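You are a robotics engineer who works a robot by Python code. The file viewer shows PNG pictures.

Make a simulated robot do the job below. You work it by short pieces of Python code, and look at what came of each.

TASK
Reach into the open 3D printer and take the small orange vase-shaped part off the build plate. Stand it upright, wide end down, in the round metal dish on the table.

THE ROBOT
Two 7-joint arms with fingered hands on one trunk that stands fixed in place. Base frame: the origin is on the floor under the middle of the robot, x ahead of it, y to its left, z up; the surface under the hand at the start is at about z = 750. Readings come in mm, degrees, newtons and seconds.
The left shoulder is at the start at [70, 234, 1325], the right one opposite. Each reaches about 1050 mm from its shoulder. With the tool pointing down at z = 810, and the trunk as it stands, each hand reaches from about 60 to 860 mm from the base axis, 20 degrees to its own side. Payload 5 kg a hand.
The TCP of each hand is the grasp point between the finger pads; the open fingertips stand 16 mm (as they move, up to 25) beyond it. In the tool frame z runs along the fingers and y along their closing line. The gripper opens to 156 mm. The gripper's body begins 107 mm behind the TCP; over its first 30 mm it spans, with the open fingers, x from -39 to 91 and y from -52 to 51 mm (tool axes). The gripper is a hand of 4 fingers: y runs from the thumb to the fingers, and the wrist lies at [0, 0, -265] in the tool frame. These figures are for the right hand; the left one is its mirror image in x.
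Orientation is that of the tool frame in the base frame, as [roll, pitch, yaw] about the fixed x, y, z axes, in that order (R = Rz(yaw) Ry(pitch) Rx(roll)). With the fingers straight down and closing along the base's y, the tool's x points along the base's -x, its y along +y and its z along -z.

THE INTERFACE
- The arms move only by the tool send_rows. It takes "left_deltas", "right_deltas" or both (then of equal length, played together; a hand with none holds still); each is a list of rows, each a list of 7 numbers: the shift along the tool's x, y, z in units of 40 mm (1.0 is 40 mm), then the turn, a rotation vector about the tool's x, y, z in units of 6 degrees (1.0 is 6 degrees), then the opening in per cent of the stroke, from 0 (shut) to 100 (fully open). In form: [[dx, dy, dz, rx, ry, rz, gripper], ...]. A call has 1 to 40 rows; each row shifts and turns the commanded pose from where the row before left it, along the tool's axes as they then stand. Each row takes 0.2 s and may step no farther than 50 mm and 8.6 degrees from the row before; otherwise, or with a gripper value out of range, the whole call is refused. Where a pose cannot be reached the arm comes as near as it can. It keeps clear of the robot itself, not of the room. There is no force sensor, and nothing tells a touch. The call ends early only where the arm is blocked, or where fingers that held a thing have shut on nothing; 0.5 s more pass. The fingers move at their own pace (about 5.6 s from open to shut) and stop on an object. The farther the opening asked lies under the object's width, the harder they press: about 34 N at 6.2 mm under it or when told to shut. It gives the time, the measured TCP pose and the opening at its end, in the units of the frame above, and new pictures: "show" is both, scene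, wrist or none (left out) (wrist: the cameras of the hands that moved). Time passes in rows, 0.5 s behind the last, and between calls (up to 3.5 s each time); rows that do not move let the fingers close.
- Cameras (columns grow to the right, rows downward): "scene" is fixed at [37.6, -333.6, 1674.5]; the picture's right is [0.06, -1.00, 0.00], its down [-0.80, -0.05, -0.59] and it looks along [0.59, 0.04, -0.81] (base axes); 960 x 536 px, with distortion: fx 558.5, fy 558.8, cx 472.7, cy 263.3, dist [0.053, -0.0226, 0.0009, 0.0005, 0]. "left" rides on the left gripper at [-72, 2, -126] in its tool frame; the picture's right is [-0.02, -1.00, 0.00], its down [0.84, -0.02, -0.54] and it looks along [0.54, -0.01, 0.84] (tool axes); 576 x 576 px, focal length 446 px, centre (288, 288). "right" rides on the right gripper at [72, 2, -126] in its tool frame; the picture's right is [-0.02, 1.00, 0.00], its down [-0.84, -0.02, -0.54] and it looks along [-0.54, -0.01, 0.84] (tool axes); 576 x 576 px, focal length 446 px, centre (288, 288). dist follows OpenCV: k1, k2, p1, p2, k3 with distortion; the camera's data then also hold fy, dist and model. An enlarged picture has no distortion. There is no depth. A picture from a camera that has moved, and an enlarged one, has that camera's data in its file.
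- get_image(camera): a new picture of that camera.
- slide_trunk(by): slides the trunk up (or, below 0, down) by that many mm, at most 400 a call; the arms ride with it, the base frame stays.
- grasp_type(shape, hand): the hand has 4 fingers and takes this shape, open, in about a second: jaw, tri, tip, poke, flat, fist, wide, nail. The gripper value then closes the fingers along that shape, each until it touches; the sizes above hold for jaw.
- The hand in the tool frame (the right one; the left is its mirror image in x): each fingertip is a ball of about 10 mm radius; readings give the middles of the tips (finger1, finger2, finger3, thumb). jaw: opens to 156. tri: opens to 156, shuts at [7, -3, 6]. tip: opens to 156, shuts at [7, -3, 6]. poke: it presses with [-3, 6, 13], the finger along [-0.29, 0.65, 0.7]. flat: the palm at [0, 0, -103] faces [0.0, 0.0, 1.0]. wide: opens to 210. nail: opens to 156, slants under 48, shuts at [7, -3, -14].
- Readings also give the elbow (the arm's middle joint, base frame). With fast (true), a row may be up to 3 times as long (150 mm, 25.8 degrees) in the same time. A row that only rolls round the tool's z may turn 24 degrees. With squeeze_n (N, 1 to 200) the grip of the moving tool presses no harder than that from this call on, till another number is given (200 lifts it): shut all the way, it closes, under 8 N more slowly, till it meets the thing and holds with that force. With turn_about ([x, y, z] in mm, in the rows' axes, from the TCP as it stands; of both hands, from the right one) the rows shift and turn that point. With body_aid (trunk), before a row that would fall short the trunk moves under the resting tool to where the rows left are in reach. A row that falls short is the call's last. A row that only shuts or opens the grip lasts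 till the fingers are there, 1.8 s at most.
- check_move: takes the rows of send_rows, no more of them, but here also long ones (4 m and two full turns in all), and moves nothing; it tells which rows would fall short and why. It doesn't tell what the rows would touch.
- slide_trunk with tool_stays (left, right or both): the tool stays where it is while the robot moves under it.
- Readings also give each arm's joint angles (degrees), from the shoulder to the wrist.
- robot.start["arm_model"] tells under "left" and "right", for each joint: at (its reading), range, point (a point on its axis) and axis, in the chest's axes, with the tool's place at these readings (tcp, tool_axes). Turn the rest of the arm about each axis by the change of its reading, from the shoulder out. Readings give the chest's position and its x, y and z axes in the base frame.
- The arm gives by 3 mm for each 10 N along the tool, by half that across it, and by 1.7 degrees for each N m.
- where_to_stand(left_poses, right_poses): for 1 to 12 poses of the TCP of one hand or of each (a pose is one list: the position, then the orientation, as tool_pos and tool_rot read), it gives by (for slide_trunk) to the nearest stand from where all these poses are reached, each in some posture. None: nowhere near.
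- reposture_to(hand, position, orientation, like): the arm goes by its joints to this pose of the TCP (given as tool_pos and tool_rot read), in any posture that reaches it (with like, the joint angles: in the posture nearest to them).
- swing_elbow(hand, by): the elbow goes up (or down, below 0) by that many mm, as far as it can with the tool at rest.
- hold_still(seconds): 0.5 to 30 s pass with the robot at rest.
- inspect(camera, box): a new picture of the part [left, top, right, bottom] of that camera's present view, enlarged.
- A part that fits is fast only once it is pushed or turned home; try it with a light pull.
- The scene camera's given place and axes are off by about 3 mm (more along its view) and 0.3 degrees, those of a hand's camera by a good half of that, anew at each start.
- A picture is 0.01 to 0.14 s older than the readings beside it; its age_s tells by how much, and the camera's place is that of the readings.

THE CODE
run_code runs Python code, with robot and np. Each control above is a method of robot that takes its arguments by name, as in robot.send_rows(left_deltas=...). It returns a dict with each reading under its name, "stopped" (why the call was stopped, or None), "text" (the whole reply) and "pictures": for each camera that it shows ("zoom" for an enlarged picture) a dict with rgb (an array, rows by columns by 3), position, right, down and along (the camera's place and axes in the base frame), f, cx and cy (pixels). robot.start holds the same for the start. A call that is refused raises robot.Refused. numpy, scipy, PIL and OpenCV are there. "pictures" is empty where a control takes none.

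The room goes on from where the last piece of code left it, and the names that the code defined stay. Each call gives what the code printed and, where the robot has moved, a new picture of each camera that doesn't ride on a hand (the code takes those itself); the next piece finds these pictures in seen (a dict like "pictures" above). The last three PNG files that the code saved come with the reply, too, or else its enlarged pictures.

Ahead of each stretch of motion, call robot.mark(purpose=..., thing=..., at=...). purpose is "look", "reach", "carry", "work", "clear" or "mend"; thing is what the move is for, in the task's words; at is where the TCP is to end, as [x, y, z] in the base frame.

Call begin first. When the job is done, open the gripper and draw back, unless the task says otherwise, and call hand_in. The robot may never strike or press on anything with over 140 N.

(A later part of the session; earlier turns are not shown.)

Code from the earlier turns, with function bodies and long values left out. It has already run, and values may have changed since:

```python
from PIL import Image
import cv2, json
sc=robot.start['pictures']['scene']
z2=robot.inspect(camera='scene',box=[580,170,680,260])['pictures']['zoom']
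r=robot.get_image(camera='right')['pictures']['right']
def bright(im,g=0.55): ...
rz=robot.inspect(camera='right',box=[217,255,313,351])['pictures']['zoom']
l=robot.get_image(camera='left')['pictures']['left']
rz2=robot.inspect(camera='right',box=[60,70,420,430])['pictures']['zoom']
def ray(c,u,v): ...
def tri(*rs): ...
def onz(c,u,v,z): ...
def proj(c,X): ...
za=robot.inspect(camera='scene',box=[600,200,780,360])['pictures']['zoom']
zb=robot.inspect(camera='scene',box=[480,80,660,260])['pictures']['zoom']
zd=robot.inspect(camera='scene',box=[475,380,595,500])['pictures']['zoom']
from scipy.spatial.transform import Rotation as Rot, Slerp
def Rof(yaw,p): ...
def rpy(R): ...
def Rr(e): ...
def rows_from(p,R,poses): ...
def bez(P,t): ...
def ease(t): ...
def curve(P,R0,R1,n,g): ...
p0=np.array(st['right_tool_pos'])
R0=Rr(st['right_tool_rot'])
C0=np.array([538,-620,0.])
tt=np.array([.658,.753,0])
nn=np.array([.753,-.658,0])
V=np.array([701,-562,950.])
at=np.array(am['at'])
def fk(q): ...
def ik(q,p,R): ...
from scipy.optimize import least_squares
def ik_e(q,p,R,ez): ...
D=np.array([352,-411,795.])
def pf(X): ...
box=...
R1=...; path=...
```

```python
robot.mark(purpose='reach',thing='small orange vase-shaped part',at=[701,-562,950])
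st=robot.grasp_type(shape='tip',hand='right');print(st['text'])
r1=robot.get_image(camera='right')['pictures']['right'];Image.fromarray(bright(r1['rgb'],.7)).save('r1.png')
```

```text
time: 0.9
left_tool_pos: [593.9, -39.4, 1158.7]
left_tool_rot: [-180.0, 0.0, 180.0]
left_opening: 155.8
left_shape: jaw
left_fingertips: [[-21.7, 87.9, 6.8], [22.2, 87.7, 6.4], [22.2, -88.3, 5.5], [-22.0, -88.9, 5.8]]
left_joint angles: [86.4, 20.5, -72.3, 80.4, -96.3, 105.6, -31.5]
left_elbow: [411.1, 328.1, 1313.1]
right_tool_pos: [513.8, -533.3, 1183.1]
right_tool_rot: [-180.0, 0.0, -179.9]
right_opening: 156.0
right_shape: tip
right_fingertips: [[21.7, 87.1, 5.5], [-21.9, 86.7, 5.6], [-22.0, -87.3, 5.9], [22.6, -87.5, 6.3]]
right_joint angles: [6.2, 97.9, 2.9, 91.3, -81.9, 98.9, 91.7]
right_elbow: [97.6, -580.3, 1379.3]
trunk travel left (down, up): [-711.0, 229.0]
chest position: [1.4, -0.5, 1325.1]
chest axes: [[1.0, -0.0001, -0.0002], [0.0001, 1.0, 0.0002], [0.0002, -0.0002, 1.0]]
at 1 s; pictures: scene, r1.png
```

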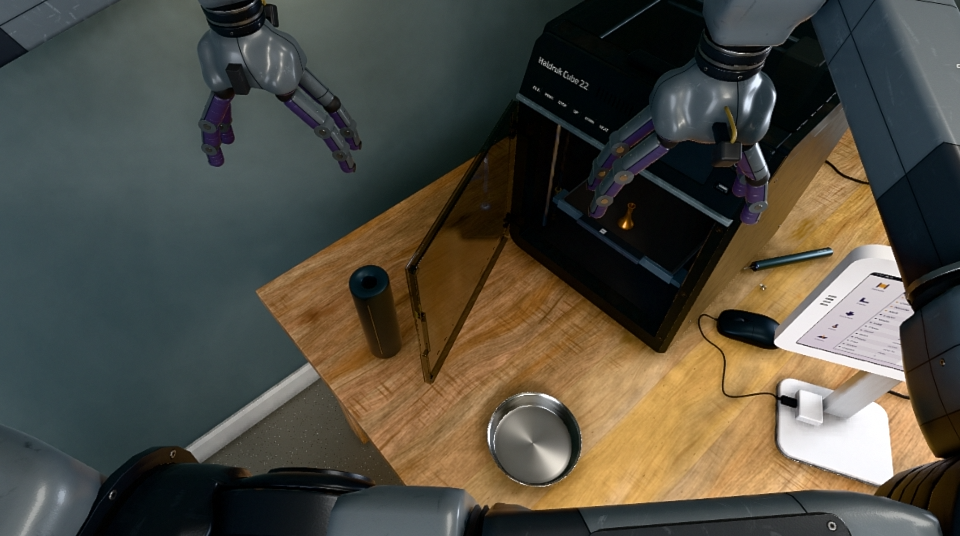

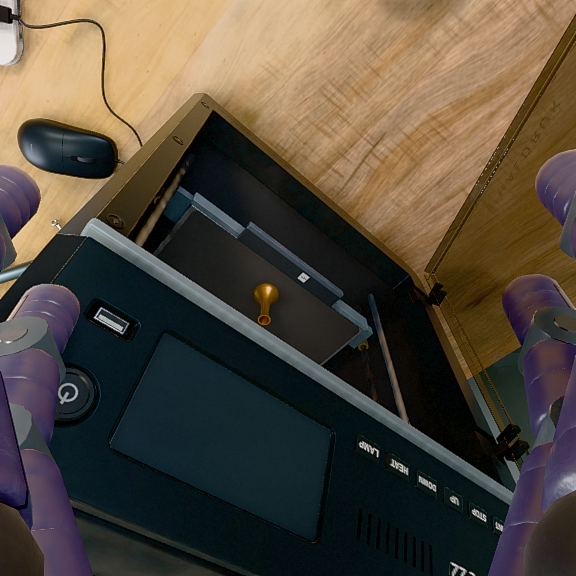

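```python
YAW,PIT=-20,36
R1=Rof(YAW,PIT);h=np.array([np.cos(np.radians(YAW)),np.sin(np.radians(YAW)),0]);hh=(h+nn)/np.linalg.norm(h+nn)
pre=V-155*hh+[0,0,45]
def cur(): return np.array(st['right_tool_pos']),Rr(st['right_tool_rot'])
def rep(): print('\n'.join(x for x in st['text'].split('\n') if not x.startswith(('left','chest axes'))),'\nstopped',st['stopped'])
p0,R0=cur()
path=curve([p0,p0-70*nn+[0,0,-20],pre-50*hh+[0,0,40],pre],R0,R1,22,26)
for p,R,g in path[::2]:
    B=pf(p+box@R.T);i=B[:,1].argmax();print(p,B[i])
rows=rows_from(p0,R0,path)
c=robot.check_move(right_deltas=rows)['text'];print(c)
if c.startswith('every row'):
    robot.mark(purpose='reach',thing='small orange vase-shaped part',at=pre.tolist())
    st=robot.send_rows(right_deltas=rows,show='wrist');rep()
    r2=robot.get_image(camera='right')['pictures']['right'];Image.fromarray(bright(r2['rgb'],.7)).save('r2.png')
```

```text
[ 512.9 -532.5 1182.7] [  -0.6   13.7 1167. ]
[ 506.7 -526.4 1179.2] [  -1.1    4.9 1165.7]
[ 498.7 -516.1 1170.1] [  -0.5   -8.5 1160.3]
[ 494.  -503.6 1152.9] [   3.1  -21.5 1148. ]
[ 495.9 -491.3 1127.5] [  10.1  -30.3 1128. ]
[ 504.8 -481.4 1096.5] [  19.6  -33.2 1102.3]
[ 518.9 -475.4 1064.5] [  29.3  -30.2 1074.8]
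[ 535.  -473.8 1036.2] [  37.2  -23.2 1050.1]
[ 549.8 -475.9 1014.9] [  42.   -14.5 1031.4]
[ 560.9 -479.7 1001.7] [  43.9   -6.8 1019.8]
[ 566.8 -482.7  995.7] [  44.1   -2.2 1014.5]
every row is in reach
right fingertips at the last pose, as now bent (base frame): [[589.0, -399.0, 974.0], [613.0, -408.0, 1009.0], [553.0, -571.0, 1009.0], [529.0, -562.0, 974.0]]
time: 5.8
right_tool_pos: [566.3, -482.9, 993.4]
right_tool_rot: [-179.6, 54.0, 160.5]
right_opening: 40.5
right_shape: tip
right_fingertips: [[20.9, 29.2, 6.7], [-21.5, 29.8, 5.9], [-22.0, -29.8, 5.4], [22.3, -29.5, 5.5]]
right_joint angles: [55.9, 103.1, -76.9, 128.2, -155.6, 44.0, 172.0]
right_elbow: [34.1, -582.2, 1358.0]
right joints allow a turn about the tool's z of: [0.0, -360.0]
trunk travel left (down, up): [-711.0, 229.0]
chest position: [0.4, 0.4, 1322.1] 
stopped None
at 6 s; pictures: scene, r2.png
```

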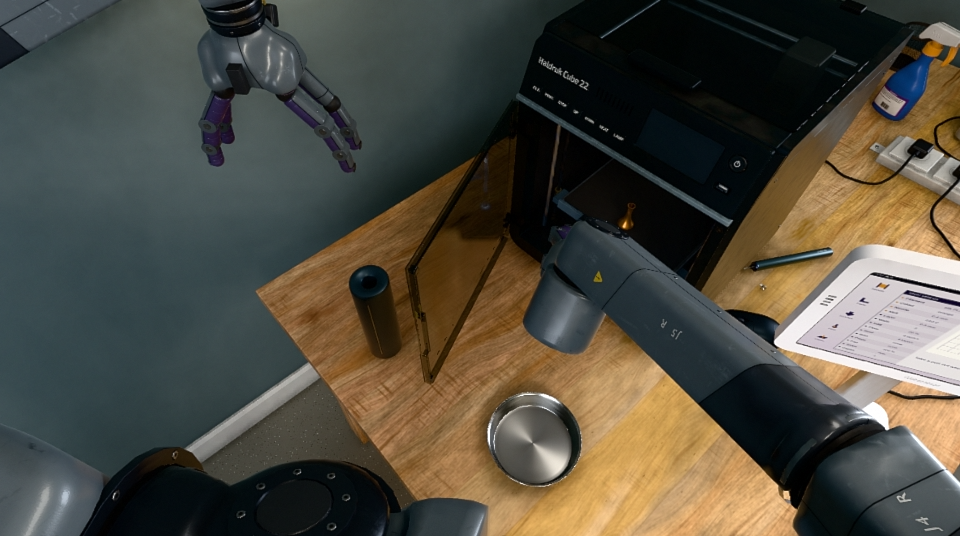

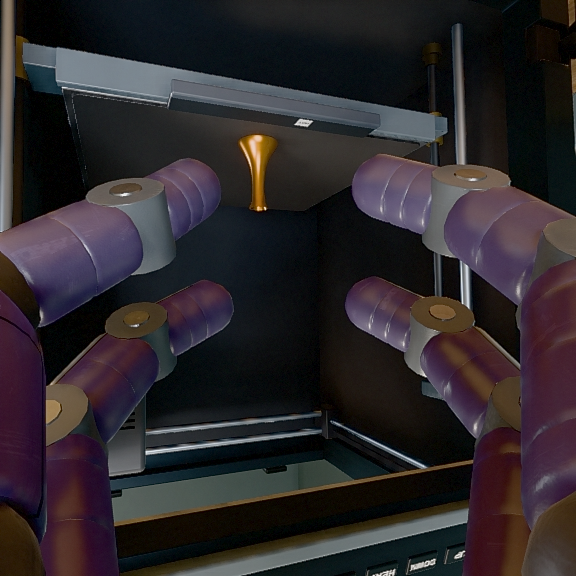

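```python
v2=robot.inspect(camera='right',box=[215,110,325,220])['pictures']['zoom'];Image.fromarray(bright(v2['rgb'],.7)).save('v2.png')
b2=robot.inspect(camera='right',box=[290,380,486,576])['pictures']['zoom'];Image.fromarray(bright(b2['rgb'],.6)).save('b2.png')
print({k:v for k,v in v2.items() if k!='rgb'})
```

```text
{'position': array([ 431.9, -431.8, 1008.9]), 'right': array([0.4, 0.9, 0. ]), 'down': array([ 0., -0.,  1.]), 'along': array([ 0.9, -0.4, -0.1]), 'f': 2334.1, 'cx': 382.3, 'cy': 932.1, 'age_s': 0.047}
at 6 s; pictures: v2.png, b2.png
```

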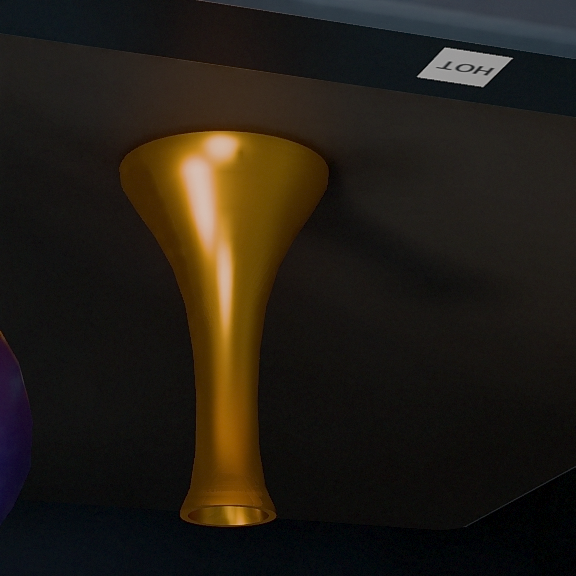

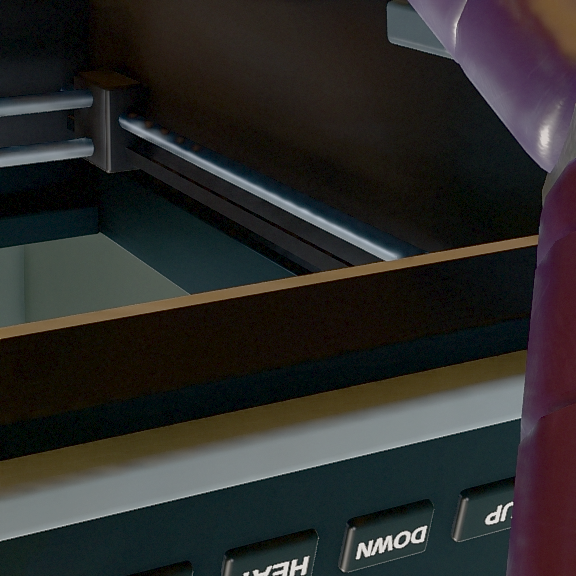

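```python
M,e=tri(ray(v2,228,515),ray(rz,283,389));print('mouth',M,e)
Bc,e=tri(ray(v2,224,172),ray(rz,294.5,235));print('bulb',Bc,e)
print('hot',tri(ray(v2,465,67),ray(rz,518,135)))
print('plate corner right',tri(ray(r2,63,88),ray(rz2,209,213)))
print('DOWN',tri(ray(b2,390,537),ray(r,428,481)),'HEAT',tri(ray(b2,272,567),ray(r,400,466)))
print('rod bottom',tri(ray(r2,457,26),ray(rz2,497,359)))
def onplane(c,u,v,P,n):
    p,d=ray(c,u,v);return p+d*((P-p)@n)/(d@n)
nv=M-v2['position'];nv[2]=0
for v,a,b in ((172,119,329),(230,148,298),(290,182,270),(350,193,261),(400,196,259),(450,194,260),(490,188,268),(515,180,277)):
    A,B=onplane(v2,a,v,M,nv),onplane(v2,b,v,M,nv);print((A+B)/2,np.linalg.norm(A-B).round(1))
nv/=np.linalg.norm(nv)
for rr in (11,13): print('base front',onplane(v2,222,130,M-rr*nv,nv))
for dep in (0,20,30):
    print(dep,[pf(onplane(b2,u,v,C0+dep*nn,nn))[0] for u,v in ((0,327),(535,237),(0,338),(0,431),(528,320),(0,460),(525,350))])
```

```text
mouth [ 725.7 -564.8  933.1] [0.1, 0.1]
bulb [ 725.7 -564.8  884.4] [0.0, 0.0]
hot (array([ 704.1, -521.9,  885.1]), [0.2, 0.2])
plate corner right (array([ 615.3, -635.4,  881.4]), [1.1, 1.1])
DOWN (array([ 690.3, -453.7, 1145.6]), [0.3, 0.3]) HEAT (array([ 674.4, -472.7, 1146.1]), [0.2, 0.2])
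rod bottom (array([ 794.5, -424.8,  787.8]), [0.3, 0.3])
[ 725.7 -564.8  884.4] 29.4
[ 725.6 -565.   892.7] 21.0
[ 725.7 -564.7  901.3] 12.3
[ 725.7 -564.6  909.8] 9.5
[ 725.7 -564.7  916.9] 8.8
[ 725.7 -564.8  924. ] 9.2
[ 725.7 -564.7  929.6] 11.1
[ 725.7 -564.7  933.2] 13.5
base front [ 715.6 -560.5  882.9]
base front [ 713.7 -559.6  883.7]
0 [array([ 147.6,   -0. , 1094.3]), array([ 257.1,    0. , 1093.9]), array([ 147.6,   -0. , 1096.1]), array([ 147.3,   -0. , 1110.7]), array([ 254.7,   -0. , 1109.1]), array([ 147.3,    0. , 1115.2]), array([ 253.8,    0. , 1114.5])]
20 [array([ 155. ,   20. , 1102.7]), array([ 275.3,   20. , 1102.3]), array([ 155. ,   20. , 1104.6]), array([ 154.8,   20. , 1120.7]), array([ 272.7,   20. , 1118.9]), array([ 154.7,   20. , 1125.7]), array([ 271.6,   20. , 1124.9])]
30 [array([ 158.7,   30. , 1106.9]), array([ 284.3,   30. , 1106.4]), array([ 158.7,   30. , 1108.9]), array([ 158.5,   30. , 1125.7]), array([ 281.6,   30. , 1123.9]), array([ 158.4,   30. , 1130.9]), array([ 280.5,   30. , 1130.1])]
at 6 s; pictures: none, as the robot has not moved
```

```python
YAW,PIT=-15,33
R1=Rof(YAW,PIT);h=np.array([np.cos(np.radians(YAW)),np.sin(np.radians(YAW)),0]);hh=(h+nn)/np.linalg.norm(h+nn)
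G=np.array([725.7,-564.8,920.]);off=np.array([21.8,0,6.])
T=G-R1@off
near=T-30*h+[0,0,3]
p0,R0=cur()
path=curve([p0,p0+45*hh+[0,-8,-30],near-50*h+[0,0,3],near],R0,R1,14,26)
RD=Rof(15,PIT);TD=np.array([352,-411,790.])-RD@off
out=T-150*hh+[0,0,25]
print(robot.check_move(right_deltas=rows_from(p0,R0,path+[(T,R1,26),(T+[0,0,12],R1,5),(out,R1,5)]+curve([out,out-100*hh,TD+[0,0,130],TD],R1,RD,20,5)))['text'])
rows=rows_from(p0,R0,path)
c=robot.check_move(right_deltas=rows)['text'];print(c)
if c.startswith('every row'):
    robot.mark(purpose='reach',thing='small orange vase-shaped part',at=near.tolist())
    st=robot.send_rows(right_deltas=rows,show='none');rep();print(near,rpy(R1))
    r3=robot.get_image(camera='right')['pictures']['right'];Image.fromarray(bright(r3['rgb'],.7)).save('r3.png')
    u,v=proj(r3,[725.7,-564.8,908])[0]
    v3=robot.inspect(camera='right',box=[int(u-110),int(max(0,v-110)),int(u+110),int(max(0,v-110))+220])['pictures']['zoom'];Image.fromarray(bright(v3['rgb'],.7)).save('v3.png')
    print(proj(v3,[M,Bc]))
```

```text
every row is in reach
right fingertips at the last pose, as now bent (base frame): [[345.0, -381.0, 792.0], [368.0, -375.0, 829.0], [383.0, -433.0, 828.0], [360.0, -439.0, 792.0]]
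every row is in reach
right fingertips at the last pose, as now bent (base frame): [[704.0, -529.0, 925.0], [728.0, -535.0, 962.0], [712.0, -593.0, 961.0], [689.0, -587.0, 924.0]]
time: 8.8
right_tool_pos: [704.5, -559.3, 946.2]
right_tool_rot: [179.8, 56.9, 164.8]
right_opening: 40.5
right_shape: tip
right_fingertips: [[20.9, 29.2, 6.7], [-21.5, 29.8, 5.9], [-22.0, -29.8, 5.4], [22.3, -29.5, 5.5]]
right_joint angles: [54.3, 85.6, -75.4, 96.5, -151.6, 26.6, 158.7]
right_elbow: [121.7, -580.2, 1295.5]
right joints allow a turn about the tool's z of: [10.0, -330.0]
trunk travel left (down, up): [-711.0, 229.0]
chest position: [0.4, 0.5, 1322.1] 
stopped None
[ 703.3 -558.8  944.6] [180.  57. 165.]
[[293.2 463.8]
 [285.4 124.8]]
at 9 s; pictures: scene, r3.png, v3.png
```

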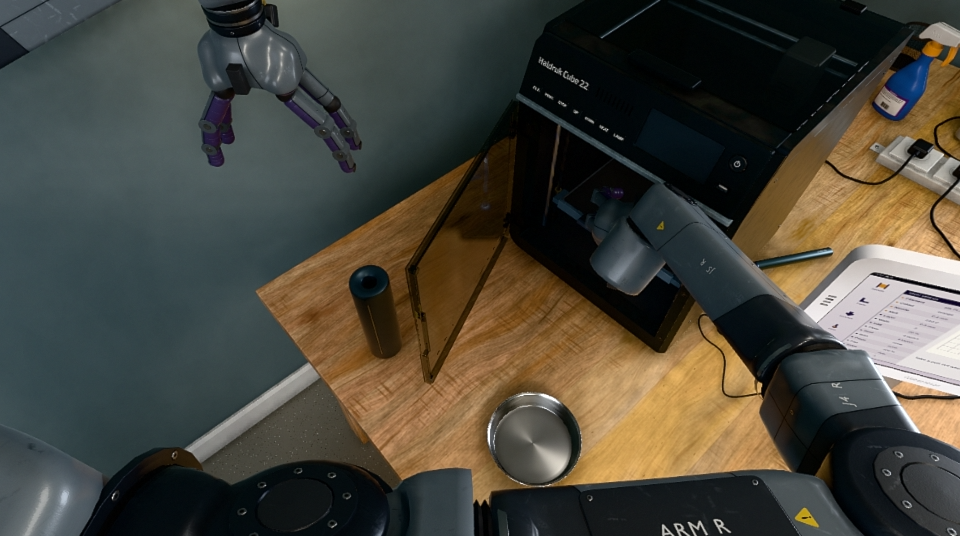

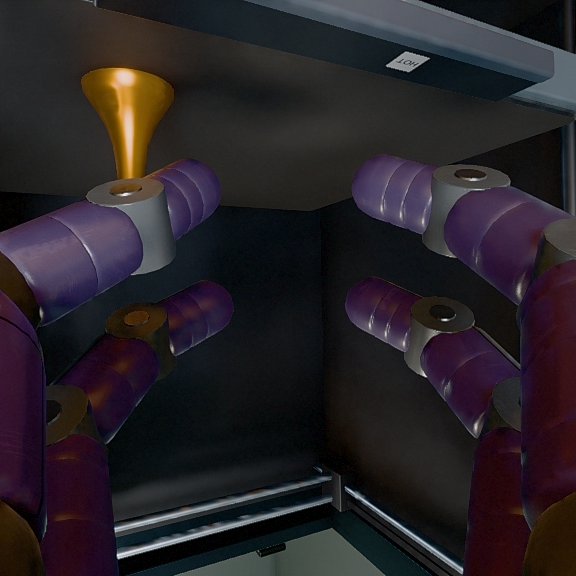

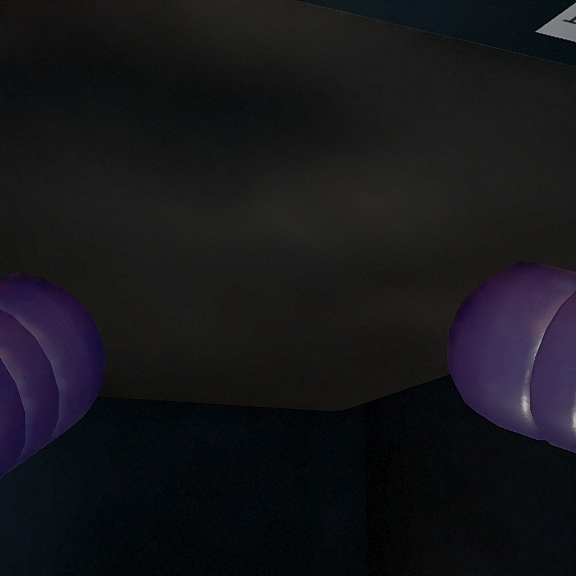

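```python
print({k:(np.round(v,4).tolist() if hasattr(v,'shape') else v) for k,v in r3.items() if k!='rgb'})
print('HOT predicted',proj(r3,[704.1,-521.9,885.1]),'seen (408,61)')
print('plate back corner',onz(r2,304,211,882),onz(r3,312,211,882))
print('vase now',onz(r3,127.5,88,884.4))
s_now=seen['scene']
d=np.abs(s_now['rgb'].astype(int)-sc['rgb'].astype(int)).sum(2).clip(0,255).astype(np.uint8)
Image.fromarray(d).save('diff.png')
v4=robot.inspect(camera='right',box=[40,40,220,220])['pictures']['zoom'];Image.fromarray(bright(v4['rgb'],.7)).save('v4.png')
z4=robot.inspect(camera='scene',box=[560,140,740,320])['pictures']['zoom'];Image.fromarray(bright(z4['rgb'],.6)).save('z4.png')
```

```text
{'position': [563.7, -521.5, 954.5], 'right': [0.272, 0.962, 0.0232], 'down': [-0.0062, -0.0225, 0.9998], 'along': [0.9623, -0.272, -0.0002], 'f': 445.8, 'cx': 288.0, 'cy': 288.0, 'age_s': 0.026}
HOT predicted [[407.3  56.4]] seen (408,61)
plate back corner [ 960.7 -608.2  882. ] [ 976.8 -612.9  882. ]
vase now [ 696.7 -614.8  884.4]
at 9 s; pictures: diff.png, v4.png, z4.png
```

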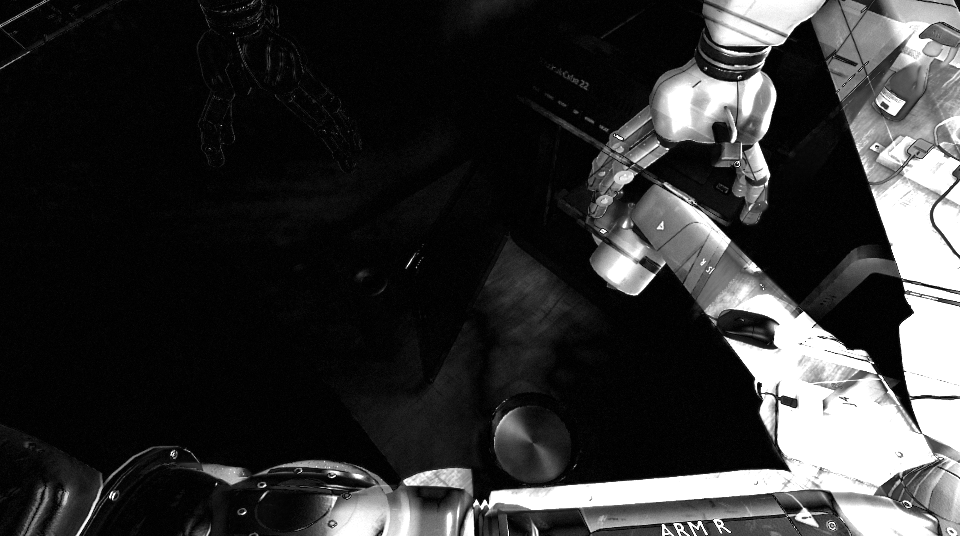

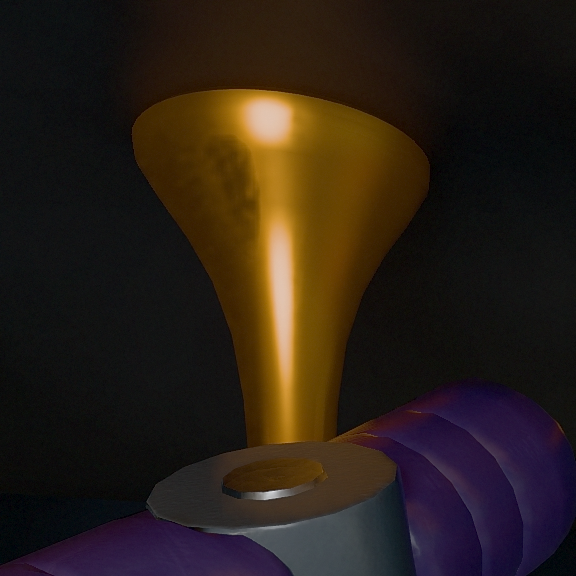

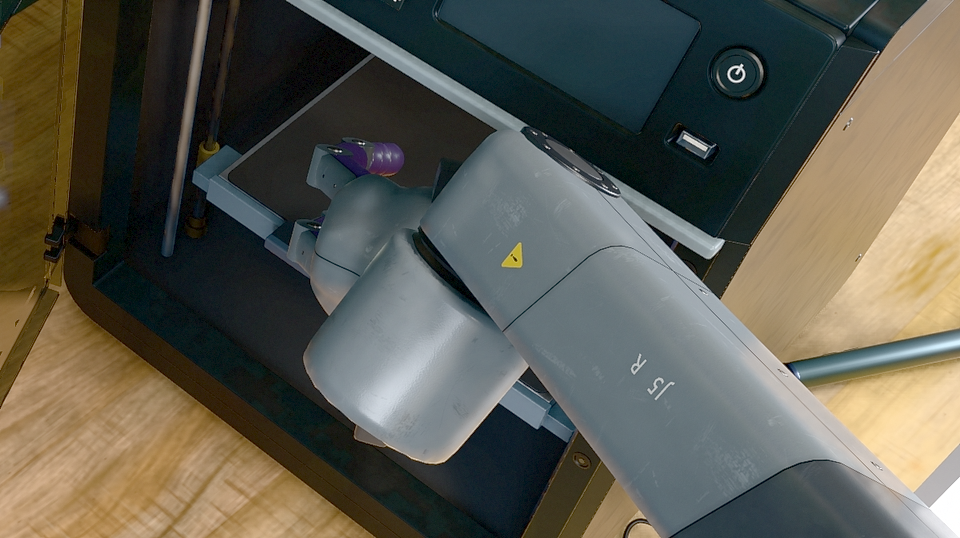

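```python
chest=np.array(st['chest position'])
q=np.array(st['right_joint angles']);x,S,pts,axs=fk(q);print(x,'wrist',pts[5],pf(pts[5]),'ax6',axs[5].round(2).tolist(),'ax5',axs[4].round(2).tolist())
im=bright(z4['rgb'],.6).copy()
for s in range(-100,101,20):
    u,v=proj(z4,pts[5]+s*axs[5])[0];cv2.circle(im,(int(u),int(v)),3,(255,0,0),-1);cv2.putText(im,str(s),(int(u)+4,int(v)),0,.4,(255,255,0))
for s in range(-100,201,50):
    u,v=proj(z4,pts[5]-s*axs[4])[0];cv2.circle(im,(int(u),int(v)),3,(0,255,0),-1)
Image.fromarray(im).save('z4m.png')
print('hot now',onz(r3,408,61,885.1), tri(ray(r3,408,61),ray(rz,518,135)))
print(onz(v4,132,140,884.4),onz(v4,430,178,884.4),onz(v4,281,159,884.4))
a,b=ray(v4,132,140),ray(v4,430,178);print('dist from width',14.7/np.sin(np.arccos(a[1]@b[1])/2),np.linalg.norm(onz(v4,281,159,884.4)-a[0]))
print('bar by scene',[pf(onplane(z4,u,v,C0-8*nn,nn))[0] for u,v in ((712,256),(300,8))])
```

```text
[ 703.4 -558.3  946.3] wrist [ 489.1 -501.2 1090.8] [[  57.3 -115.  1090.8]] ax6 [-0.4, 0.48, -0.78] ax5 [0.92, 0.19, -0.35]
hot now [ 707.  -521.7  885.1] (array([ 702.7, -521.9,  887.2]), [0.2, 0.2])
[ 689.1 -627.3  884.4] [ 707.2 -602.8  884.4] [ 697.8 -615.5  884.4]
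dist from width 172.6875518301213 178.1283470805584
bar by scene [array([ -19.4,   -8. , 1126.1]), array([ 201.6,   -8. , 1127.1])]
at 9 s; pictures: z4m.png
```

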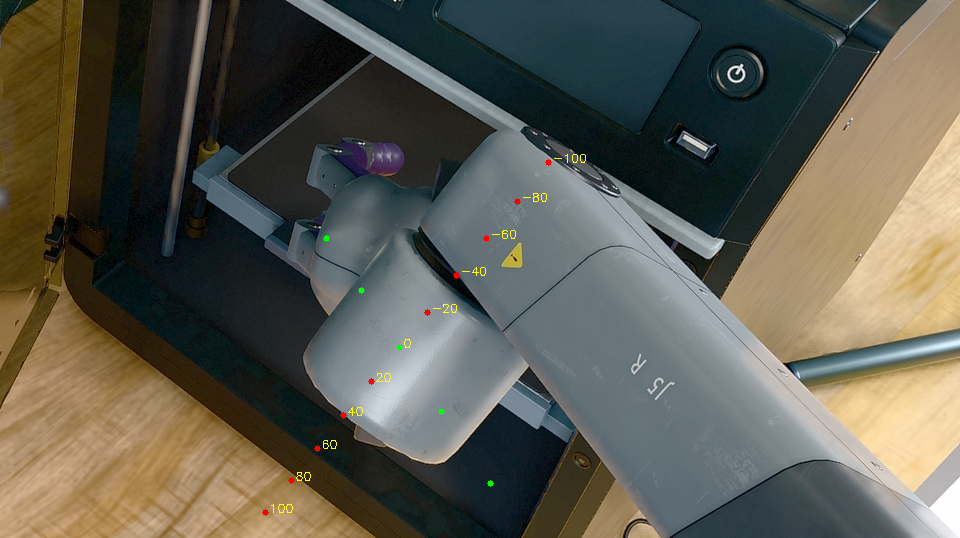

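```python
# bundle adjustment: groups = rest poses
obs={
'mouth':[('s',z2,490,212),('r0',rz,283,389),('r2',v2,228,515)],
'bulb':[('s',z2,455,317),('r0',rz,294.5,235),('r2',v2,224,172)],
'hot':[('s',z2,321,366),('r0',rz,518,135),('r2',v2,465,67),('r3',r3,408,61)],
'down':[('s',zb,538,120),('r0',r,428,481),('r2',b2,390,537)],
'heat':[('s',zb,581,145),('r0',r,400,466),('r2',b2,272,567)],
'rod':[('s',zb,403,434),('r0',rz2,497,359),('r2',r2,457,26)],
'sc1':[('s',za,382,464),('r0',rz2,232,55)],
'sc2':[('s',za,462,317),('r0',rz2,188,111)],
'sc3':[('s',za,579,101),('r0',rz2,89,241)],
'inR':[('s',za,367,458),('r0',rz2,244,63)],
'inL':[('s',zb,329,466),('r0',rz2,561,329)],
'usb':[('s',z4,694,143),('r0',rz2,82,401)],
'pow':[('s',z4,737,73),('r0',rz2,10,517)],
'scrBR':[('s',z4,640,133),('r0',rz2,166,420)],
'scrTR':[('s',z4,701,25),('r0',r,110,445)],
'barR':[('s',z4,712,256),('r0',rz2,53,237)],
'screw':[('s',za,722,293),('r0',r,57,224)],
'bottle':[('s',sc,369,281),('l',l,406,215)],
'tcorner':[('s',sc,257,291),('l',l,120,40)],
'dish':[('s',zd,470,285),('l',l,550,279)],
}
def ba(obs):
    names=list(obs);gs=sorted({o[0] for v in obs.values() for o in v})
    X0=np.array([tri(*[ray(*o[1:]) for o in obs[n]])[0] for n in names])
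    RS={n:[(gs.index(o[0]),*ray(*o[1:]),max(1.5/o[1]['f'],.0008)) for o in obs[n]] for n in names}
    sig=np.array([[3,3,3,.3,.3,.3] if g=='s' else [1.5,1.5,1.5,.2,.2,.2] for g in gs])
    def f(x):
        c=x[:6*len(gs)].reshape(-1,6);X=x[6*len(gs):].reshape(-1,3);res=[(c/sig).ravel()]
        Rs=Rot.from_rotvec(c[:,3:],degrees=True).as_matrix()
        for n,P in zip(names,X):
            for g,p,d,s in RS[n]:
                w=P-p-c[g,:3];res.append((w/np.linalg.norm(w)-Rs[g]@d)/s)
            if n in('screw','tcorner','dish'):res.append([(P[2]-{'screw':753,'tcorner':750,'dish':752}[n])/4])
        return np.concatenate(res)
    s=least_squares(f,np.r_[np.zeros(6*len(gs)),X0.ravel()],loss='soft_l1')
    return dict(zip(gs,s.x[:6*len(gs)].reshape(-1,6))),dict(zip(names,s.x[6*len(gs):].reshape(-1,3)))
cs,Xs=ba(obs)
for g in cs:print(g,cs[g].round(2).tolist())
for n in Xs:print(n,Xs[n],pf(Xs[n])[0])
```

```text
l [-0.1, 0.57, -0.53, 0.14, -0.04, -0.01]
r0 [-0.19, -0.03, -0.17, 0.01, -0.0, -0.02]
r2 [0.29, -0.81, 0.6, 0.01, -0.07, -0.02]
r3 [-0.1, -0.26, -0.22, -0.01, 0.01, -0.01]
s [0.45, 2.43, 0.23, 0.25, 0.04, 0.24]
mouth [ 724.3 -564.8  934.6] [164.1 103.9 934.6]
bulb [ 724.3 -564.8  886.2] [164.1 103.9 886.2]
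hot [ 702.6 -522.   886.9] [182.   59.5 886.9]
down [ 689.7 -454.2 1146.3] [ 224.7    5.2 1146.3]
heat [ 673.3 -473.3 1146.4] [ 199.5    5.3 1146.4]
rod [ 792.2 -425.6  790.5] [313.7  63.5 790.5]
sc1 [ 534.7 -623.   803.6] [ -4.5  -0.5 803.6]
sc2 [ 534.9 -623.4  943.1] [ -4.6  -0.1 943.1]
sc3 [ 534.9 -623.  1099.1] [  -4.3   -0.4 1099.1]
inR [ 540.6 -616.9  798.7] [  4.   -0.  798.7]
inL [ 760.4 -374.8  792. ] [331.    6.1 792. ]
usb [ 554.1 -610.1 1158.4] [  18.     5.6 1158.4]
pow [ 558.7 -615.4 1194.9] [  17.1   12.5 1194.9]
scrBR [ 569.8 -593.5 1147.3] [  40.9    6.5 1147.3]
scrTR [ 576.5 -601.1 1203.7] [  39.5   16.6 1203.7]
barR [ 523.7 -623.9 1121. ] [ -12.3   -8.2 1121. ]
screw [ 690.9 -853.6  752.6] [-75.3 268.8 752.6]
bottle [ 522.9 -134.8  953.7] [ 355.4 -330.7  953.7]
tcorner [624.9 139.5 748.6] [ 629.1 -434.3  748.6]
dish [ 350.7 -405.5  759.8] [  38.3 -282.2  759.8]
at 9 s; pictures: none, as the robot has not moved
```

```python
def cyl(c,a,r,ss):
    a=a/np.linalg.norm(a);u=np.cross(a,[.3,.5,.1]);u/=np.linalg.norm(u);w=np.cross(a,u)
    th=np.linspace(0,2*np.pi,24,endpoint=False)
    return np.vstack([c+s*a+r*(np.outer(np.cos(th),u)+np.outer(np.sin(th),w)) for s in ss])
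def dbox(P,lo,hi):
    d=np.maximum(np.array(lo)-P,P-np.array(hi));return np.where((d<0).all(1),d.max(1),np.linalg.norm(d.clip(0),axis=1)).min()
OB={'bar':([-14,-9,1113],[350,25,1129]),'lintel':([-20,15,1102],[350,30,1130]),'panel':([-22,3,1113],[355,60,1240]),
'pilR':([-25,0,750],[4,400,1240]),'rodR':([15,57,790],[28,70,1110]),'pilL':([328,0,750],[360,400,1240]),'plate':([30,45,860],[305,330,888])}
hand=np.array([[x,y*s,z] for x in(-35,0,35) for s in(-1,1) for y,z in((40,10),(60,-20),(82,-50),(68,-80),(56,-107),(52,-137),(35,-165))]+[[91,y,z] for y in(-18,18) for z in(-107,-145)])
def clear(q):
    x,S,pts,axs=fk(q)
    parts={'j5':np.vstack([cyl(pts[5]-k*axs[4],axs[5],43,np.linspace(-107,-40,8)) for k in(0,50,100)]),'j6':cyl(pts[5],axs[5],48,np.linspace(-40,45,8)),'neck':cyl(pts[5],S[:,2],38,np.linspace(0,100,11)),'hand':x+hand@S.T}
    o={}
    for n,P in parts.items():
        P=pf(P);ds={k:dbox(P,*b) for k,b in OB.items()};k=min(ds,key=ds.get);o[n]=(k,int(ds[k]))
    return o
q0=np.array(st['right_joint angles']);print('now',clear(q0))
G2=np.array([694,-613,921.])
for pit in (26,30,34):
    for yaw in (-25,-32,-39):
        R=Rof(yaw,pit)
        for ez in (1220,1290):
            q=ik_e(q0,G2-R@off,R,ez);print(pit,yaw,ez,q.round(),clear(q))
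```

```text
now {'j5': ('bar', 16), 'j6': ('bar', 47), 'neck': ('bar', 42), 'hand': ('plate', 23)}
26 -25 1220 [  -8.   74.   -7.   96. -169.   34.  163.] {'j5': ('bar', 13), 'j6': ('pilR', 56), 'neck': ('pilR', 30), 'hand': ('rodR', -3)}
26 -25 1290 [  54.   85.  -78.   97. -174.   35.  184.] {'j5': ('bar', 22), 'j6': ('bar', 55), 'neck': ('pilR', 30), 'hand': ('rodR', -3)}
26 -32 1220 [   3.   74.  -18.   97. -173.   43.  170.] {'j5': ('bar', 22), 'j6': ('bar', 62), 'neck': ('pilR', 48), 'hand': ('rodR', 0)}
26 -32 1290 [  67.   82.  -91.   97. -172.   44.  187.] {'j5': ('bar', 27), 'j6': ('bar', 60), 'neck': ('pilR', 48), 'hand': ('rodR', 0)}
26 -39 1220 [  15.   74.  -31.   97. -174.   53.  176.] {'j5': ('bar', 27), 'j6': ('bar', 64), 'neck': ('bar', 59), 'hand': ('rodR', -2)}
26 -39 1290 [  74.   79.  -98.   96. -170.   52.  190.] {'j5': ('bar', 28), 'j6': ('bar', 63), 'neck': ('bar', 59), 'hand': ('rodR', -2)}
30 -25 1220 [  -6.   74.   -7.   94. -159.   34.  153.] {'j5': ('bar', 2), 'j6': ('bar', 41), 'neck': ('pilR', 30), 'hand': ('rodR', 0)}
30 -25 1290 [  52.   85.  -74.   95. -163.   33.  173.] {'j5': ('bar', 10), 'j6': ('bar', 41), 'neck': ('pilR', 30), 'hand': ('rodR', 0)}
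30 -32 1220 [   4.   74.  -17.   95. -164.   43.  163.] {'j5': ('bar', 12), 'j6': ('bar', 45), 'neck': ('bar', 44), 'hand': ('rodR', 1)}
30 -32 1290 [  65.   82.  -87.   95. -164.   42.  179.] {'j5': ('bar', 16), 'j6': ('bar', 45), 'neck': ('bar', 44), 'hand': ('rodR', 1)}
30 -39 1220 [  15.   74.  -29.   95. -167.   52.  169.] {'j5': ('bar', 17), 'j6': ('bar', 47), 'neck': ('bar', 45), 'hand': ('rodR', -3)}
30 -39 1290 [  72.   79.  -94.   95. -163.   50.  184.] {'j5': ('bar', 18), 'j6': ('bar', 48), 'neck': ('bar', 45), 'hand': ('rodR', -3)}
34 -25 1220 [  -3.   74.   -8.   92. -150.   36.  145.] {'j5': ('panel', -4), 'j6': ('bar', 24), 'neck': ('bar', 27), 'hand': ('rodR', 0)}
34 -25 1290 [  53.   84.  -73.   92. -152.   32.  163.] {'j5': ('panel', -4), 'j6': ('bar', 26), 'neck': ('bar', 27), 'hand': ('rodR', 0)}
34 -32 1220 [   6.   74.  -17.   93. -157.   44.  155.] {'j5': ('panel', 3), 'j6': ('bar', 29), 'neck': ('bar', 30), 'hand': ('rodR', 2)}
34 -32 1290 [  64.   82.  -84.   93. -155.   41.  171.] {'j5': ('panel', 3), 'j6': ('bar', 30), 'neck': ('bar', 30), 'hand': ('rodR', 2)}
34 -39 1220 [  16.   73.  -27.   93. -160.   52.  163.] {'j5': ('panel', 7), 'j6': ('bar', 31), 'neck': ('bar', 31), 'hand': ('rodR', -4)}
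34 -39 1290 [  71.   79.  -91.   93. -156.   49.  177.] {'j5': ('panel', 6), 'j6': ('bar', 32), 'neck': ('bar', 31), 'hand': ('rodR', -4)}
at 9 s; pictures: none, as the robot has not moved
```

```python
p3,R3=cur()
def corr(c,g):
    c=dict(c);Q=Rot.from_rotvec(cs[g][3:],degrees=True).as_matrix()
    c['position']=c['position']+cs[g][:3]
    for k in('right','down','along'):c[k]=Q@c[k]
    return c
def tl(c,u,v,x): return R3.T@(onplane(c,u,v,p3+x*R3[:,0],R3[:,0])-p3)
for uv in ((125,188),(470,175),(575,228),(540,232),(88,195),(165,182)): print(uv,tl(r3,*uv,34))
for uv in ((135,317),(442,313),(45,405),(535,400)): print(uv,tl(r3,*uv,-10))
z5=corr(robot.inspect(camera='scene',box=[575,175,645,245])['pictures']['zoom'],'s')
im=bright(z5['rgb'],.5).copy()
for y in range(0,101,20):
    for z in range(-140,21,20):
        u,v=proj(z5,p3+R3@[-32,y,z])[0];cv2.circle(im,(int(u),int(v)),2,(255,0,0),-1);cv2.putText(im,f'{y},{z}',(int(u)+3,int(v)),0,.35,(255,255,0))
Image.fromarray(im).save('z5.png')
# right rod as the meeting of two planes
def pl(c,a,b):
    p,d1=ray(c,*a);_,d2=ray(c,*b);n=np.cross(d1,d2);return n/np.linalg.norm(n),p
print('rod R bottom',pf(onz(rz2,207,139,790.5)))
print('rod R by r2',[pf(onplane(r2,*uv,C0+61*nn,nn)) for uv in ((1,50),(15,50),(12,200))])
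lz=robot.inspect(camera='scene',box=[180,0,380,190])['pictures']['zoom'];Image.fromarray(bright(lz['rgb'],.7)).save('lz.png')
```

```text
(125, 188) [ 34.  -41.4 -20.2]
(470, 175) [ 34.   45.  -16.9]
(575, 228) [ 34.   54.5 -48.3]
(540, 232) [ 34.   47.1 -49.7]
(88, 195) [ 34.  -49.1 -24.4]
(165, 182) [ 34.  -32.3 -16.6]
(135, 317) [-10.  -49.9 -14.6]
(442, 313) [-10.   45.5 -15.8]
(45, 405) [-10.  -61.9 -50.3]
(535, 400) [-10.   57.5 -51.5]
rod R bottom [[ 13.4  62.7 790.5]]
rod R by r2 [array([[ 11.8,  61. , 869.5]]), array([[ 18.2,  61. , 868.3]]), array([[ 18.1,  61. , 948.8]])]
at 9 s; pictures: z5.png, lz.png
```

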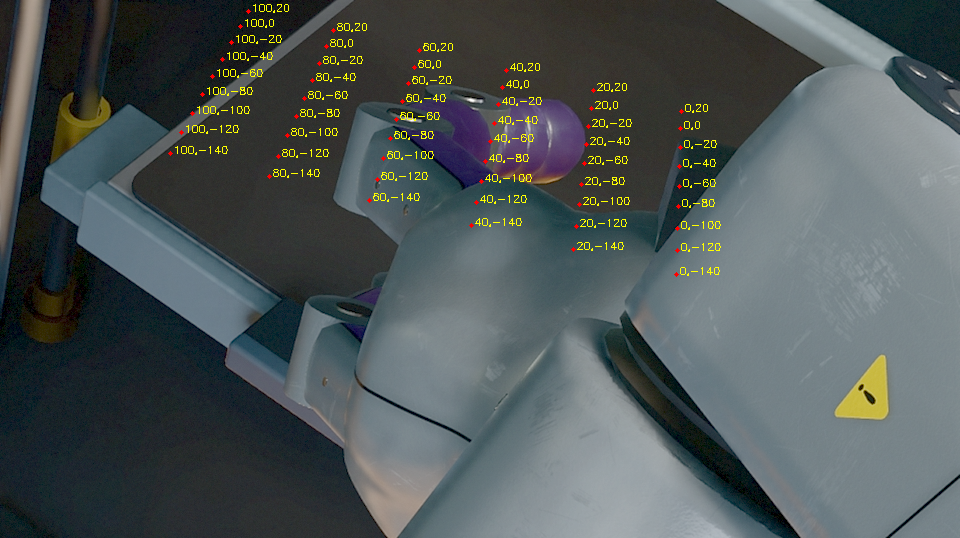

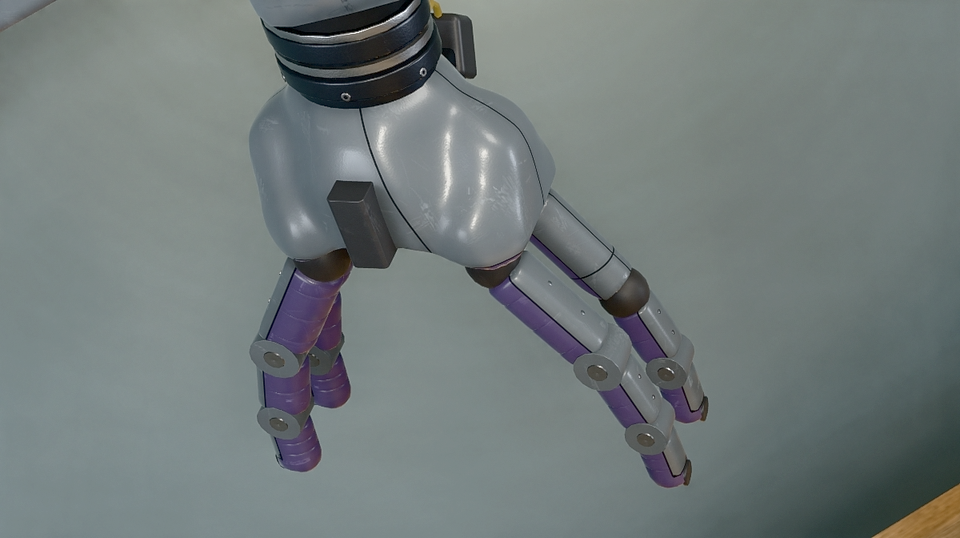

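```python
prof=np.array([(25,16),(40,8),(60,-15),(73,-50),(52,-105),(52,-137),(35,-165)],float)
prof=np.vstack([np.linspace(a,b,5) for a,b in zip(prof,prof[1:])])
hand=np.array([[x,y*s,z] for x in(-34,-12,12,34) for s in(-1,1) for y,z in prof]+[[91,y,z] for y in(-18,18) for z in(-107,-145)])
OB['rodR']=([9,58,790],[18.5,67,1110])
for pit in (22,26,29):
    for yaw in (-27,-35):
        R=Rof(yaw,pit)
        for ez in (1180,1120,1060):
            q=ik_e(np.array([0,60,-10,95,-160,40,140.]),G2-R@off,R,ez);print(pit,yaw,q.round(),fk(q)[2][3].round(),clear(q))
```

```text
22 -27 [ -12.   67.   -0.   98. -179.   36.  164.] [  75. -556. 1180.] {'j5': ('bar', 30), 'j6': ('pilR', 69), 'neck': ('pilR', 38), 'hand': ('rodR', 6)}
22 -27 [ -13.   54.   10.   97. -175.   34.  145.] [  56. -522. 1120.] {'j5': ('bar', 28), 'j6': ('pilR', 68), 'neck': ('pilR', 38), 'hand': ('rodR', 6)}
22 -27 [ -11.   40.   18.   96. -169.   33.  124.] [  51. -468. 1060.] {'j5': ('bar', 35), 'j6': ('pilR', 68), 'neck': ('pilR', 38), 'hand': ('rodR', 6)}
22 -35 [  -3.   67.  -10.   99. -182.   47.  171.] [  96. -555. 1180.] {'j5': ('bar', 38), 'j6': ('bar', 78), 'neck': ('pilR', 59), 'hand': ('rodR', 10)}
22 -35 [  -8.   55.    3.   99. -183.   45.  156.] [  75. -522. 1120.] {'j5': ('bar', 38), 'j6': ('bar', 77), 'neck': ('pilR', 59), 'hand': ('rodR', 10)}
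22 -35 [  -8.   41.   13.   99. -183.   42.  139.] [  66. -469. 1060.] {'j5': ('bar', 42), 'j6': ('bar', 76), 'neck': ('pilR', 59), 'hand': ('rodR', 10)}
26 -27 [ -10.   67.    1.   96. -169.   36.  154.] [  78. -556. 1180.] {'j5': ('bar', 14), 'j6': ('bar', 58), 'neck': ('pilR', 36), 'hand': ('rodR', 7)}
26 -27 [ -11.   54.   10.   96. -166.   36.  137.] [  62. -522. 1120.] {'j5': ('bar', 16), 'j6': ('bar', 55), 'neck': ('pilR', 36), 'hand': ('rodR', 7)}
26 -27 [  -9.   40.   19.   95. -164.   37.  118.] [  60. -469. 1060.] {'j5': ('bar', 23), 'j6': ('bar', 55), 'neck': ('pilR', 36), 'hand': ('rodR', 7)}
26 -35 [  -2.   67.   -8.   97. -175.   47.  164.] [  98. -555. 1180.] {'j5': ('bar', 24), 'j6': ('bar', 62), 'neck': ('pilR', 56), 'hand': ('rodR', 10)}
26 -35 [  -6.   55.    4.   98. -176.   46.  150.] [  80. -522. 1120.] {'j5': ('bar', 25), 'j6': ('bar', 61), 'neck': ('pilR', 56), 'hand': ('rodR', 10)}
26 -35 [  -6.   41.   14.   98. -177.   45.  133.] [  74. -469. 1060.] {'j5': ('bar', 30), 'j6': ('bar', 60), 'neck': ('pilR', 56), 'hand': ('rodR', 10)}
29 -27 [  -9.   67.    1.   95. -162.   37.  148.] [  81. -556. 1180.] {'j5': ('bar', 4), 'j6': ('bar', 45), 'neck': ('pilR', 35), 'hand': ('rodR', 7)}
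29 -27 [ -10.   54.   10.   95. -161.   39.  132.] [  68. -522. 1120.] {'j5': ('bar', 7), 'j6': ('bar', 43), 'neck': ('pilR', 35), 'hand': ('rodR', 7)}
29 -27 [  -7.   40.   19.   95. -161.   40.  115.] [  67. -469. 1060.] {'j5': ('bar', 14), 'j6': ('bar', 44), 'neck': ('pilR', 35), 'hand': ('rodR', 7)}
29 -35 [  -1.   67.   -8.   96. -169.   47.  159.] [ 101. -554. 1180.] {'j5': ('bar', 15), 'j6': ('bar', 50), 'neck': ('bar', 48), 'hand': ('rodR', 10)}
29 -35 [  -5.   55.    5.   96. -171.   48.  145.] [  85. -522. 1120.] {'j5': ('bar', 16), 'j6': ('bar', 49), 'neck': ('bar', 48), 'hand': ('rodR', 10)}
29 -35 [  -5.   41.   15.   97. -173.   48.  129.] [  80. -469. 1060.] {'j5': ('bar', 22), 'j6': ('bar', 48), 'neck': ('bar', 48), 'hand': ('rodR', 10)}
at 9 s; pictures: none, as the robot has not moved
```

```python
ch0=np.array(st['chest position'])
for dz in (-80,-140,-200):
  chest=ch0+[0,0,dz]
  for pit in (22,26):
    for yaw in (-33,):
        R=Rof(yaw,pit);h=np.array([np.cos(np.radians(yaw)),np.sin(np.radians(yaw)),0])
        for e in (-20,-90,-160):
            q=ik_e(np.array([20,70,-30,95,-160,40,140.]),G2-R@off,R,chest[2]+e);print(dz,pit,yaw,q.round(),fk(q)[2][3].round(),clear(q))
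            for P,y in ((G2-150*h+[0,0,20],-28),(np.array([450,-460,900.]),0),(np.array([352,-406,792.]),30)):
                q=ik_e(q,P-Rof(y,pit)@off,Rof(y,pit),chest[2]+e);print('          ',q.round(),fk(q)[2][3].round())
chest=ch0
```

```text
-80 22 -33 [  50.   87.  -67.  104. -170.   48.  181.] [ 115. -582. 1222.] {'j5': ('bar', 39), 'j6': ('bar', 77), 'neck': ('pilR', 53), 'hand': ('rodR', 9)}
           [  95.  109. -113.  132. -175.   51.  178.] [ -11. -576. 1222.]
           [  91.  137. -120.  135. -155.    3.  133.] [-169. -492. 1222.]
           [  89.  134. -133.  123. -191.  -31.  148.] [-157. -502. 1222.]
-80 22 -33 [ -11.   76.    2.  104. -171.   48.  167.] [  87. -574. 1152.] {'j5': ('bar', 37), 'j6': ('bar', 78), 'neck': ('pilR', 53), 'hand': ('rodR', 9)}
           [ -60.   62.   47.  131. -173.   50.  164.] [ -42. -555. 1152.]
           [ -88.   43.   57.  132. -136.   -0.  112.] [-169. -491. 1218.]
           [ -77.   31.   43.  128. -223.  -37.  172.] [-207. -432. 1152.]
-80 22 -33 [ -12.   62.   11.  104. -172.   48.  152.] [  69. -547. 1082.] {'j5': ('bar', 36), 'j6': ('bar', 76), 'neck': ('pilR', 53), 'hand': ('rodR', 9)}
           [ -47.   51.   39.  131. -171.   49.  148.] [ -62. -518. 1082.]
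           [ -88.   43.   57.  132. -135.   -0.  111.] [-169. -491. 1216.]
           [ -65.   17.   43.  130. -244.  -48.  185.] [-219. -356. 1082.]
-80 26 -33 [  46.   87.  -60.  102. -162.   47.  174.] [ 115. -582. 1222.] {'j5': ('bar', 24), 'j6': ('bar', 62), 'neck': ('pilR', 51), 'hand': ('rodR', 9)}
           [  96.  109. -111.  130. -166.   50.  172.] [ -11. -576. 1222.]
           [  90.  136. -125.  130. -102.   -0.   78.] [-164. -496. 1223.]
           [  90.  136. -131.  128. -204.  -28.  161.] [-167. -494. 1222.]
-80 26 -33 [  -9.   76.    2.  102. -163.   48.  160.] [  90. -573. 1152.] {'j5': ('bar', 22), 'j6': ('bar', 61), 'neck': ('pilR', 51), 'hand': ('rodR', 9)}
           [ -59.   63.   49.  130. -165.   51.  158.] [ -38. -556. 1152.]
           [-76.  34.  46. 130. -92.  10.  56.] [-192. -451. 1152.]
           [-77.  33.  30. 118. -34.  34. -29.] [-204. -436. 1152.]
-80 26 -33 [ -10.   62.   11.  103. -165.   49.  146.] [  75. -547. 1082.] {'j5': ('bar', 23), 'j6': ('bar', 60), 'neck': ('pilR', 51), 'hand': ('rodR', 9)}
           [ -45.   52.   40.  130. -164.   51.  143.] [ -54. -522. 1082.]
           [-64.  23.  44. 130. -97.  22.  52.] [-200. -393. 1082.]
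           [-65.  19.  34. 115. -58.  46. -13.] [-215. -366. 1082.]
-140 22 -33 [-212.   93.  204.  107. -162.   49.  170.] [  93. -584. 1162.] {'j5': ('bar', 37), 'j6': ('bar', 78), 'neck': ('pilR', 53), 'hand': ('rodR', 9)}
           [-264.  113.  255.  134. -163.   51.  168.] [ -33. -570. 1162.]
           [-280.  139.  252.  137. -128.   -0.  114.] [-171. -489. 1213.]
           [-270.  145.  235.  133. -209.  -34.  169.] [-204. -454. 1162.]
-140 22 -33 [ -17.   75.   15.  107. -163.   50.  157.] [  76. -574. 1092.] {'j5': ('bar', 36), 'j6': ('bar', 77), 'neck': ('pilR', 53), 'hand': ('rodR', 9)}
           [ -60.   60.   57.  134. -162.   52.  155.] [ -51. -552. 1092.]
           [ -99.   41.   71.  137. -126.   -0.  112.] [-172. -488. 1211.]
           [ -77.   23.   51.  136. -232.  -41.  185.] [-230. -395. 1092.]
-140 22 -33 [ -12.   62.   18.  107. -165.   52.  143.] [  68. -547. 1022.] {'j5': ('bar', 38), 'j6': ('bar', 75), 'neck': ('pilR', 53), 'hand': ('rodR', 9)}
           [ -45.   51.   47.  134. -161.   53.  141.] [ -59. -519. 1022.]
           [-64.  20.  49. 135. -93.  24.  51.] [-209. -378. 1022.]
           [-66.  15.  40. 120. -57.  52.  -9.] [-225. -342. 1022.]
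-140 26 -33 [ -24.   87.   18.  104. -154.   49.  164.] [  95. -584. 1162.] {'j5': ('bar', 22), 'j6': ('bar', 62), 'neck': ('pilR', 51), 'hand': ('rodR', 9)}
           [ -83.   68.   77.  132. -155.   52.  162.] [ -30. -571. 1162.]
           [-90.  37.  49. 144. -10.  -8. -21.] [-194. -466. 1162.]
           [-91.  36.  39. 127. -22.  31. -34.] [-203. -455. 1162.]
-140 26 -33 [ -14.   75.   14.  105. -157.   52.  151.] [  81. -574. 1092.] {'j5': ('bar', 23), 'j6': ('bar', 60), 'neck': ('pilR', 51), 'hand': ('rodR', 9)}
           [ -59.   61.   57.  132. -155.   54.  150.] [ -44. -554. 1092.]
           [-75.  31.  56. 135. -96.  19.  65.] [-204. -436. 1092.]
           [-78.  26.  39. 124. -46.  40. -14.] [-225. -403. 1092.]
-140 26 -33 [  -9.   62.   17.  105. -159.   54.  138.] [  77. -547. 1022.] {'j5': ('bar', 25), 'j6': ('bar', 59), 'neck': ('pilR', 51), 'hand': ('rodR', 9)}
           [ -43.   52.   47.  132. -155.   57.  137.] [ -49. -524. 1022.]
           [ -63.   22.   53.  136. -100.   30.   61.] [-202. -391. 1022.]
           [-66.  15.  41. 122. -63.  52.  -3.] [-224. -344. 1022.]
-200 22 -33 [ 131.   95. -132.  108. -154.   51.  161.] [  81. -585. 1102.] {'j5': ('bar', 36), 'j6': ('bar', 77), 'neck': ('pilR', 53), 'hand': ('rodR', 9)}
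           [  98.  115.  -97.  135. -152.   53.  159.] [ -44. -566. 1102.]
           [  67.  142.  -89.  142. -133.   -0.  134.] [-167. -474. 1222.]
           [  91.  154. -117.  141. -218.  -38.  183.] [-231. -416. 1102.]
-200 22 -33 [ -17.   74.   23.  108. -157.   54.  149.] [  74. -574. 1032.] {'j5': ('bar', 37), 'j6': ('bar', 76), 'neck': ('pilR', 53), 'hand': ('rodR', 9)}
           [ -59.   60.   64.  135. -152.   56.  147.] [ -50. -552. 1032.]
           [-75.  27.  62. 139. -88.  21.  62.] [-215. -420. 1032.]
           [-78.  21.  45. 128. -46.  45. -11.] [-239. -378. 1032.]
-200 22 -33 [  -9.   61.   22.  109. -159.   57.  136.] [  76. -547.  962.] {'j5': ('bar', 40), 'j6': ('bar', 75), 'neck': ('pilR', 53), 'hand': ('rodR', 9)}
           [ -42.   52.   53.  135. -153.   59.  135.] [ -47. -525.  962.]
           [-63.  21.  59. 139. -95.  32.  61.] [-206. -384.  962.]
           [-66.  12.  47. 126. -61.  56.  -0.] [-230. -327.  962.]
-200 26 -33 [ 140.   94. -139.  106. -147.   52.  155.] [  85. -585. 1102.] {'j5': ('bar', 22), 'j6': ('bar', 61), 'neck': ('pilR', 51), 'hand': ('rodR', 9)}
           [  99.  113.  -96.  132. -145.   55.  153.] [ -38. -568. 1102.]
           [  92.  146. -109.  139.  -88.   17.   72.] [-203. -455. 1102.]
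           [  90.  152. -132.  132.  -34.   37.  -17.] [-227. -422. 1102.]
-200 26 -33 [ -13.   74.   21.  106. -151.   56.  144.] [  81. -574. 1032.] {'j5': ('bar', 24), 'j6': ('bar', 59), 'neck': ('pilR', 51), 'hand': ('rodR', 9)}
           [ -56.   61.   64.  133. -146.   59.  143.] [ -40. -556. 1032.]
           [-75.  30.  66. 139. -94.  27.  71.] [-207. -432. 1032.]
           [-78.  21.  47. 129. -52.  45.  -3.] [-238. -380. 1032.]
-200 26 -33 [  -5.   61.   21.  107. -155.   60.  132.] [  87. -547.  962.] {'j5': ('bar', 28), 'j6': ('bar', 59), 'neck': ('pilR', 51), 'hand': ('rodR', 9)}
           [ -39.   53.   52.  133. -148.   63.  132.] [ -34. -530.  962.]
           [-62.  23.  62. 139. -99.  38.  68.] [-197. -399.  962.]
           [-65.  12.  49. 128. -66.  56.   6.] [-228. -332.  962.]
at 9 s; pictures: none, as the robot has not moved
```

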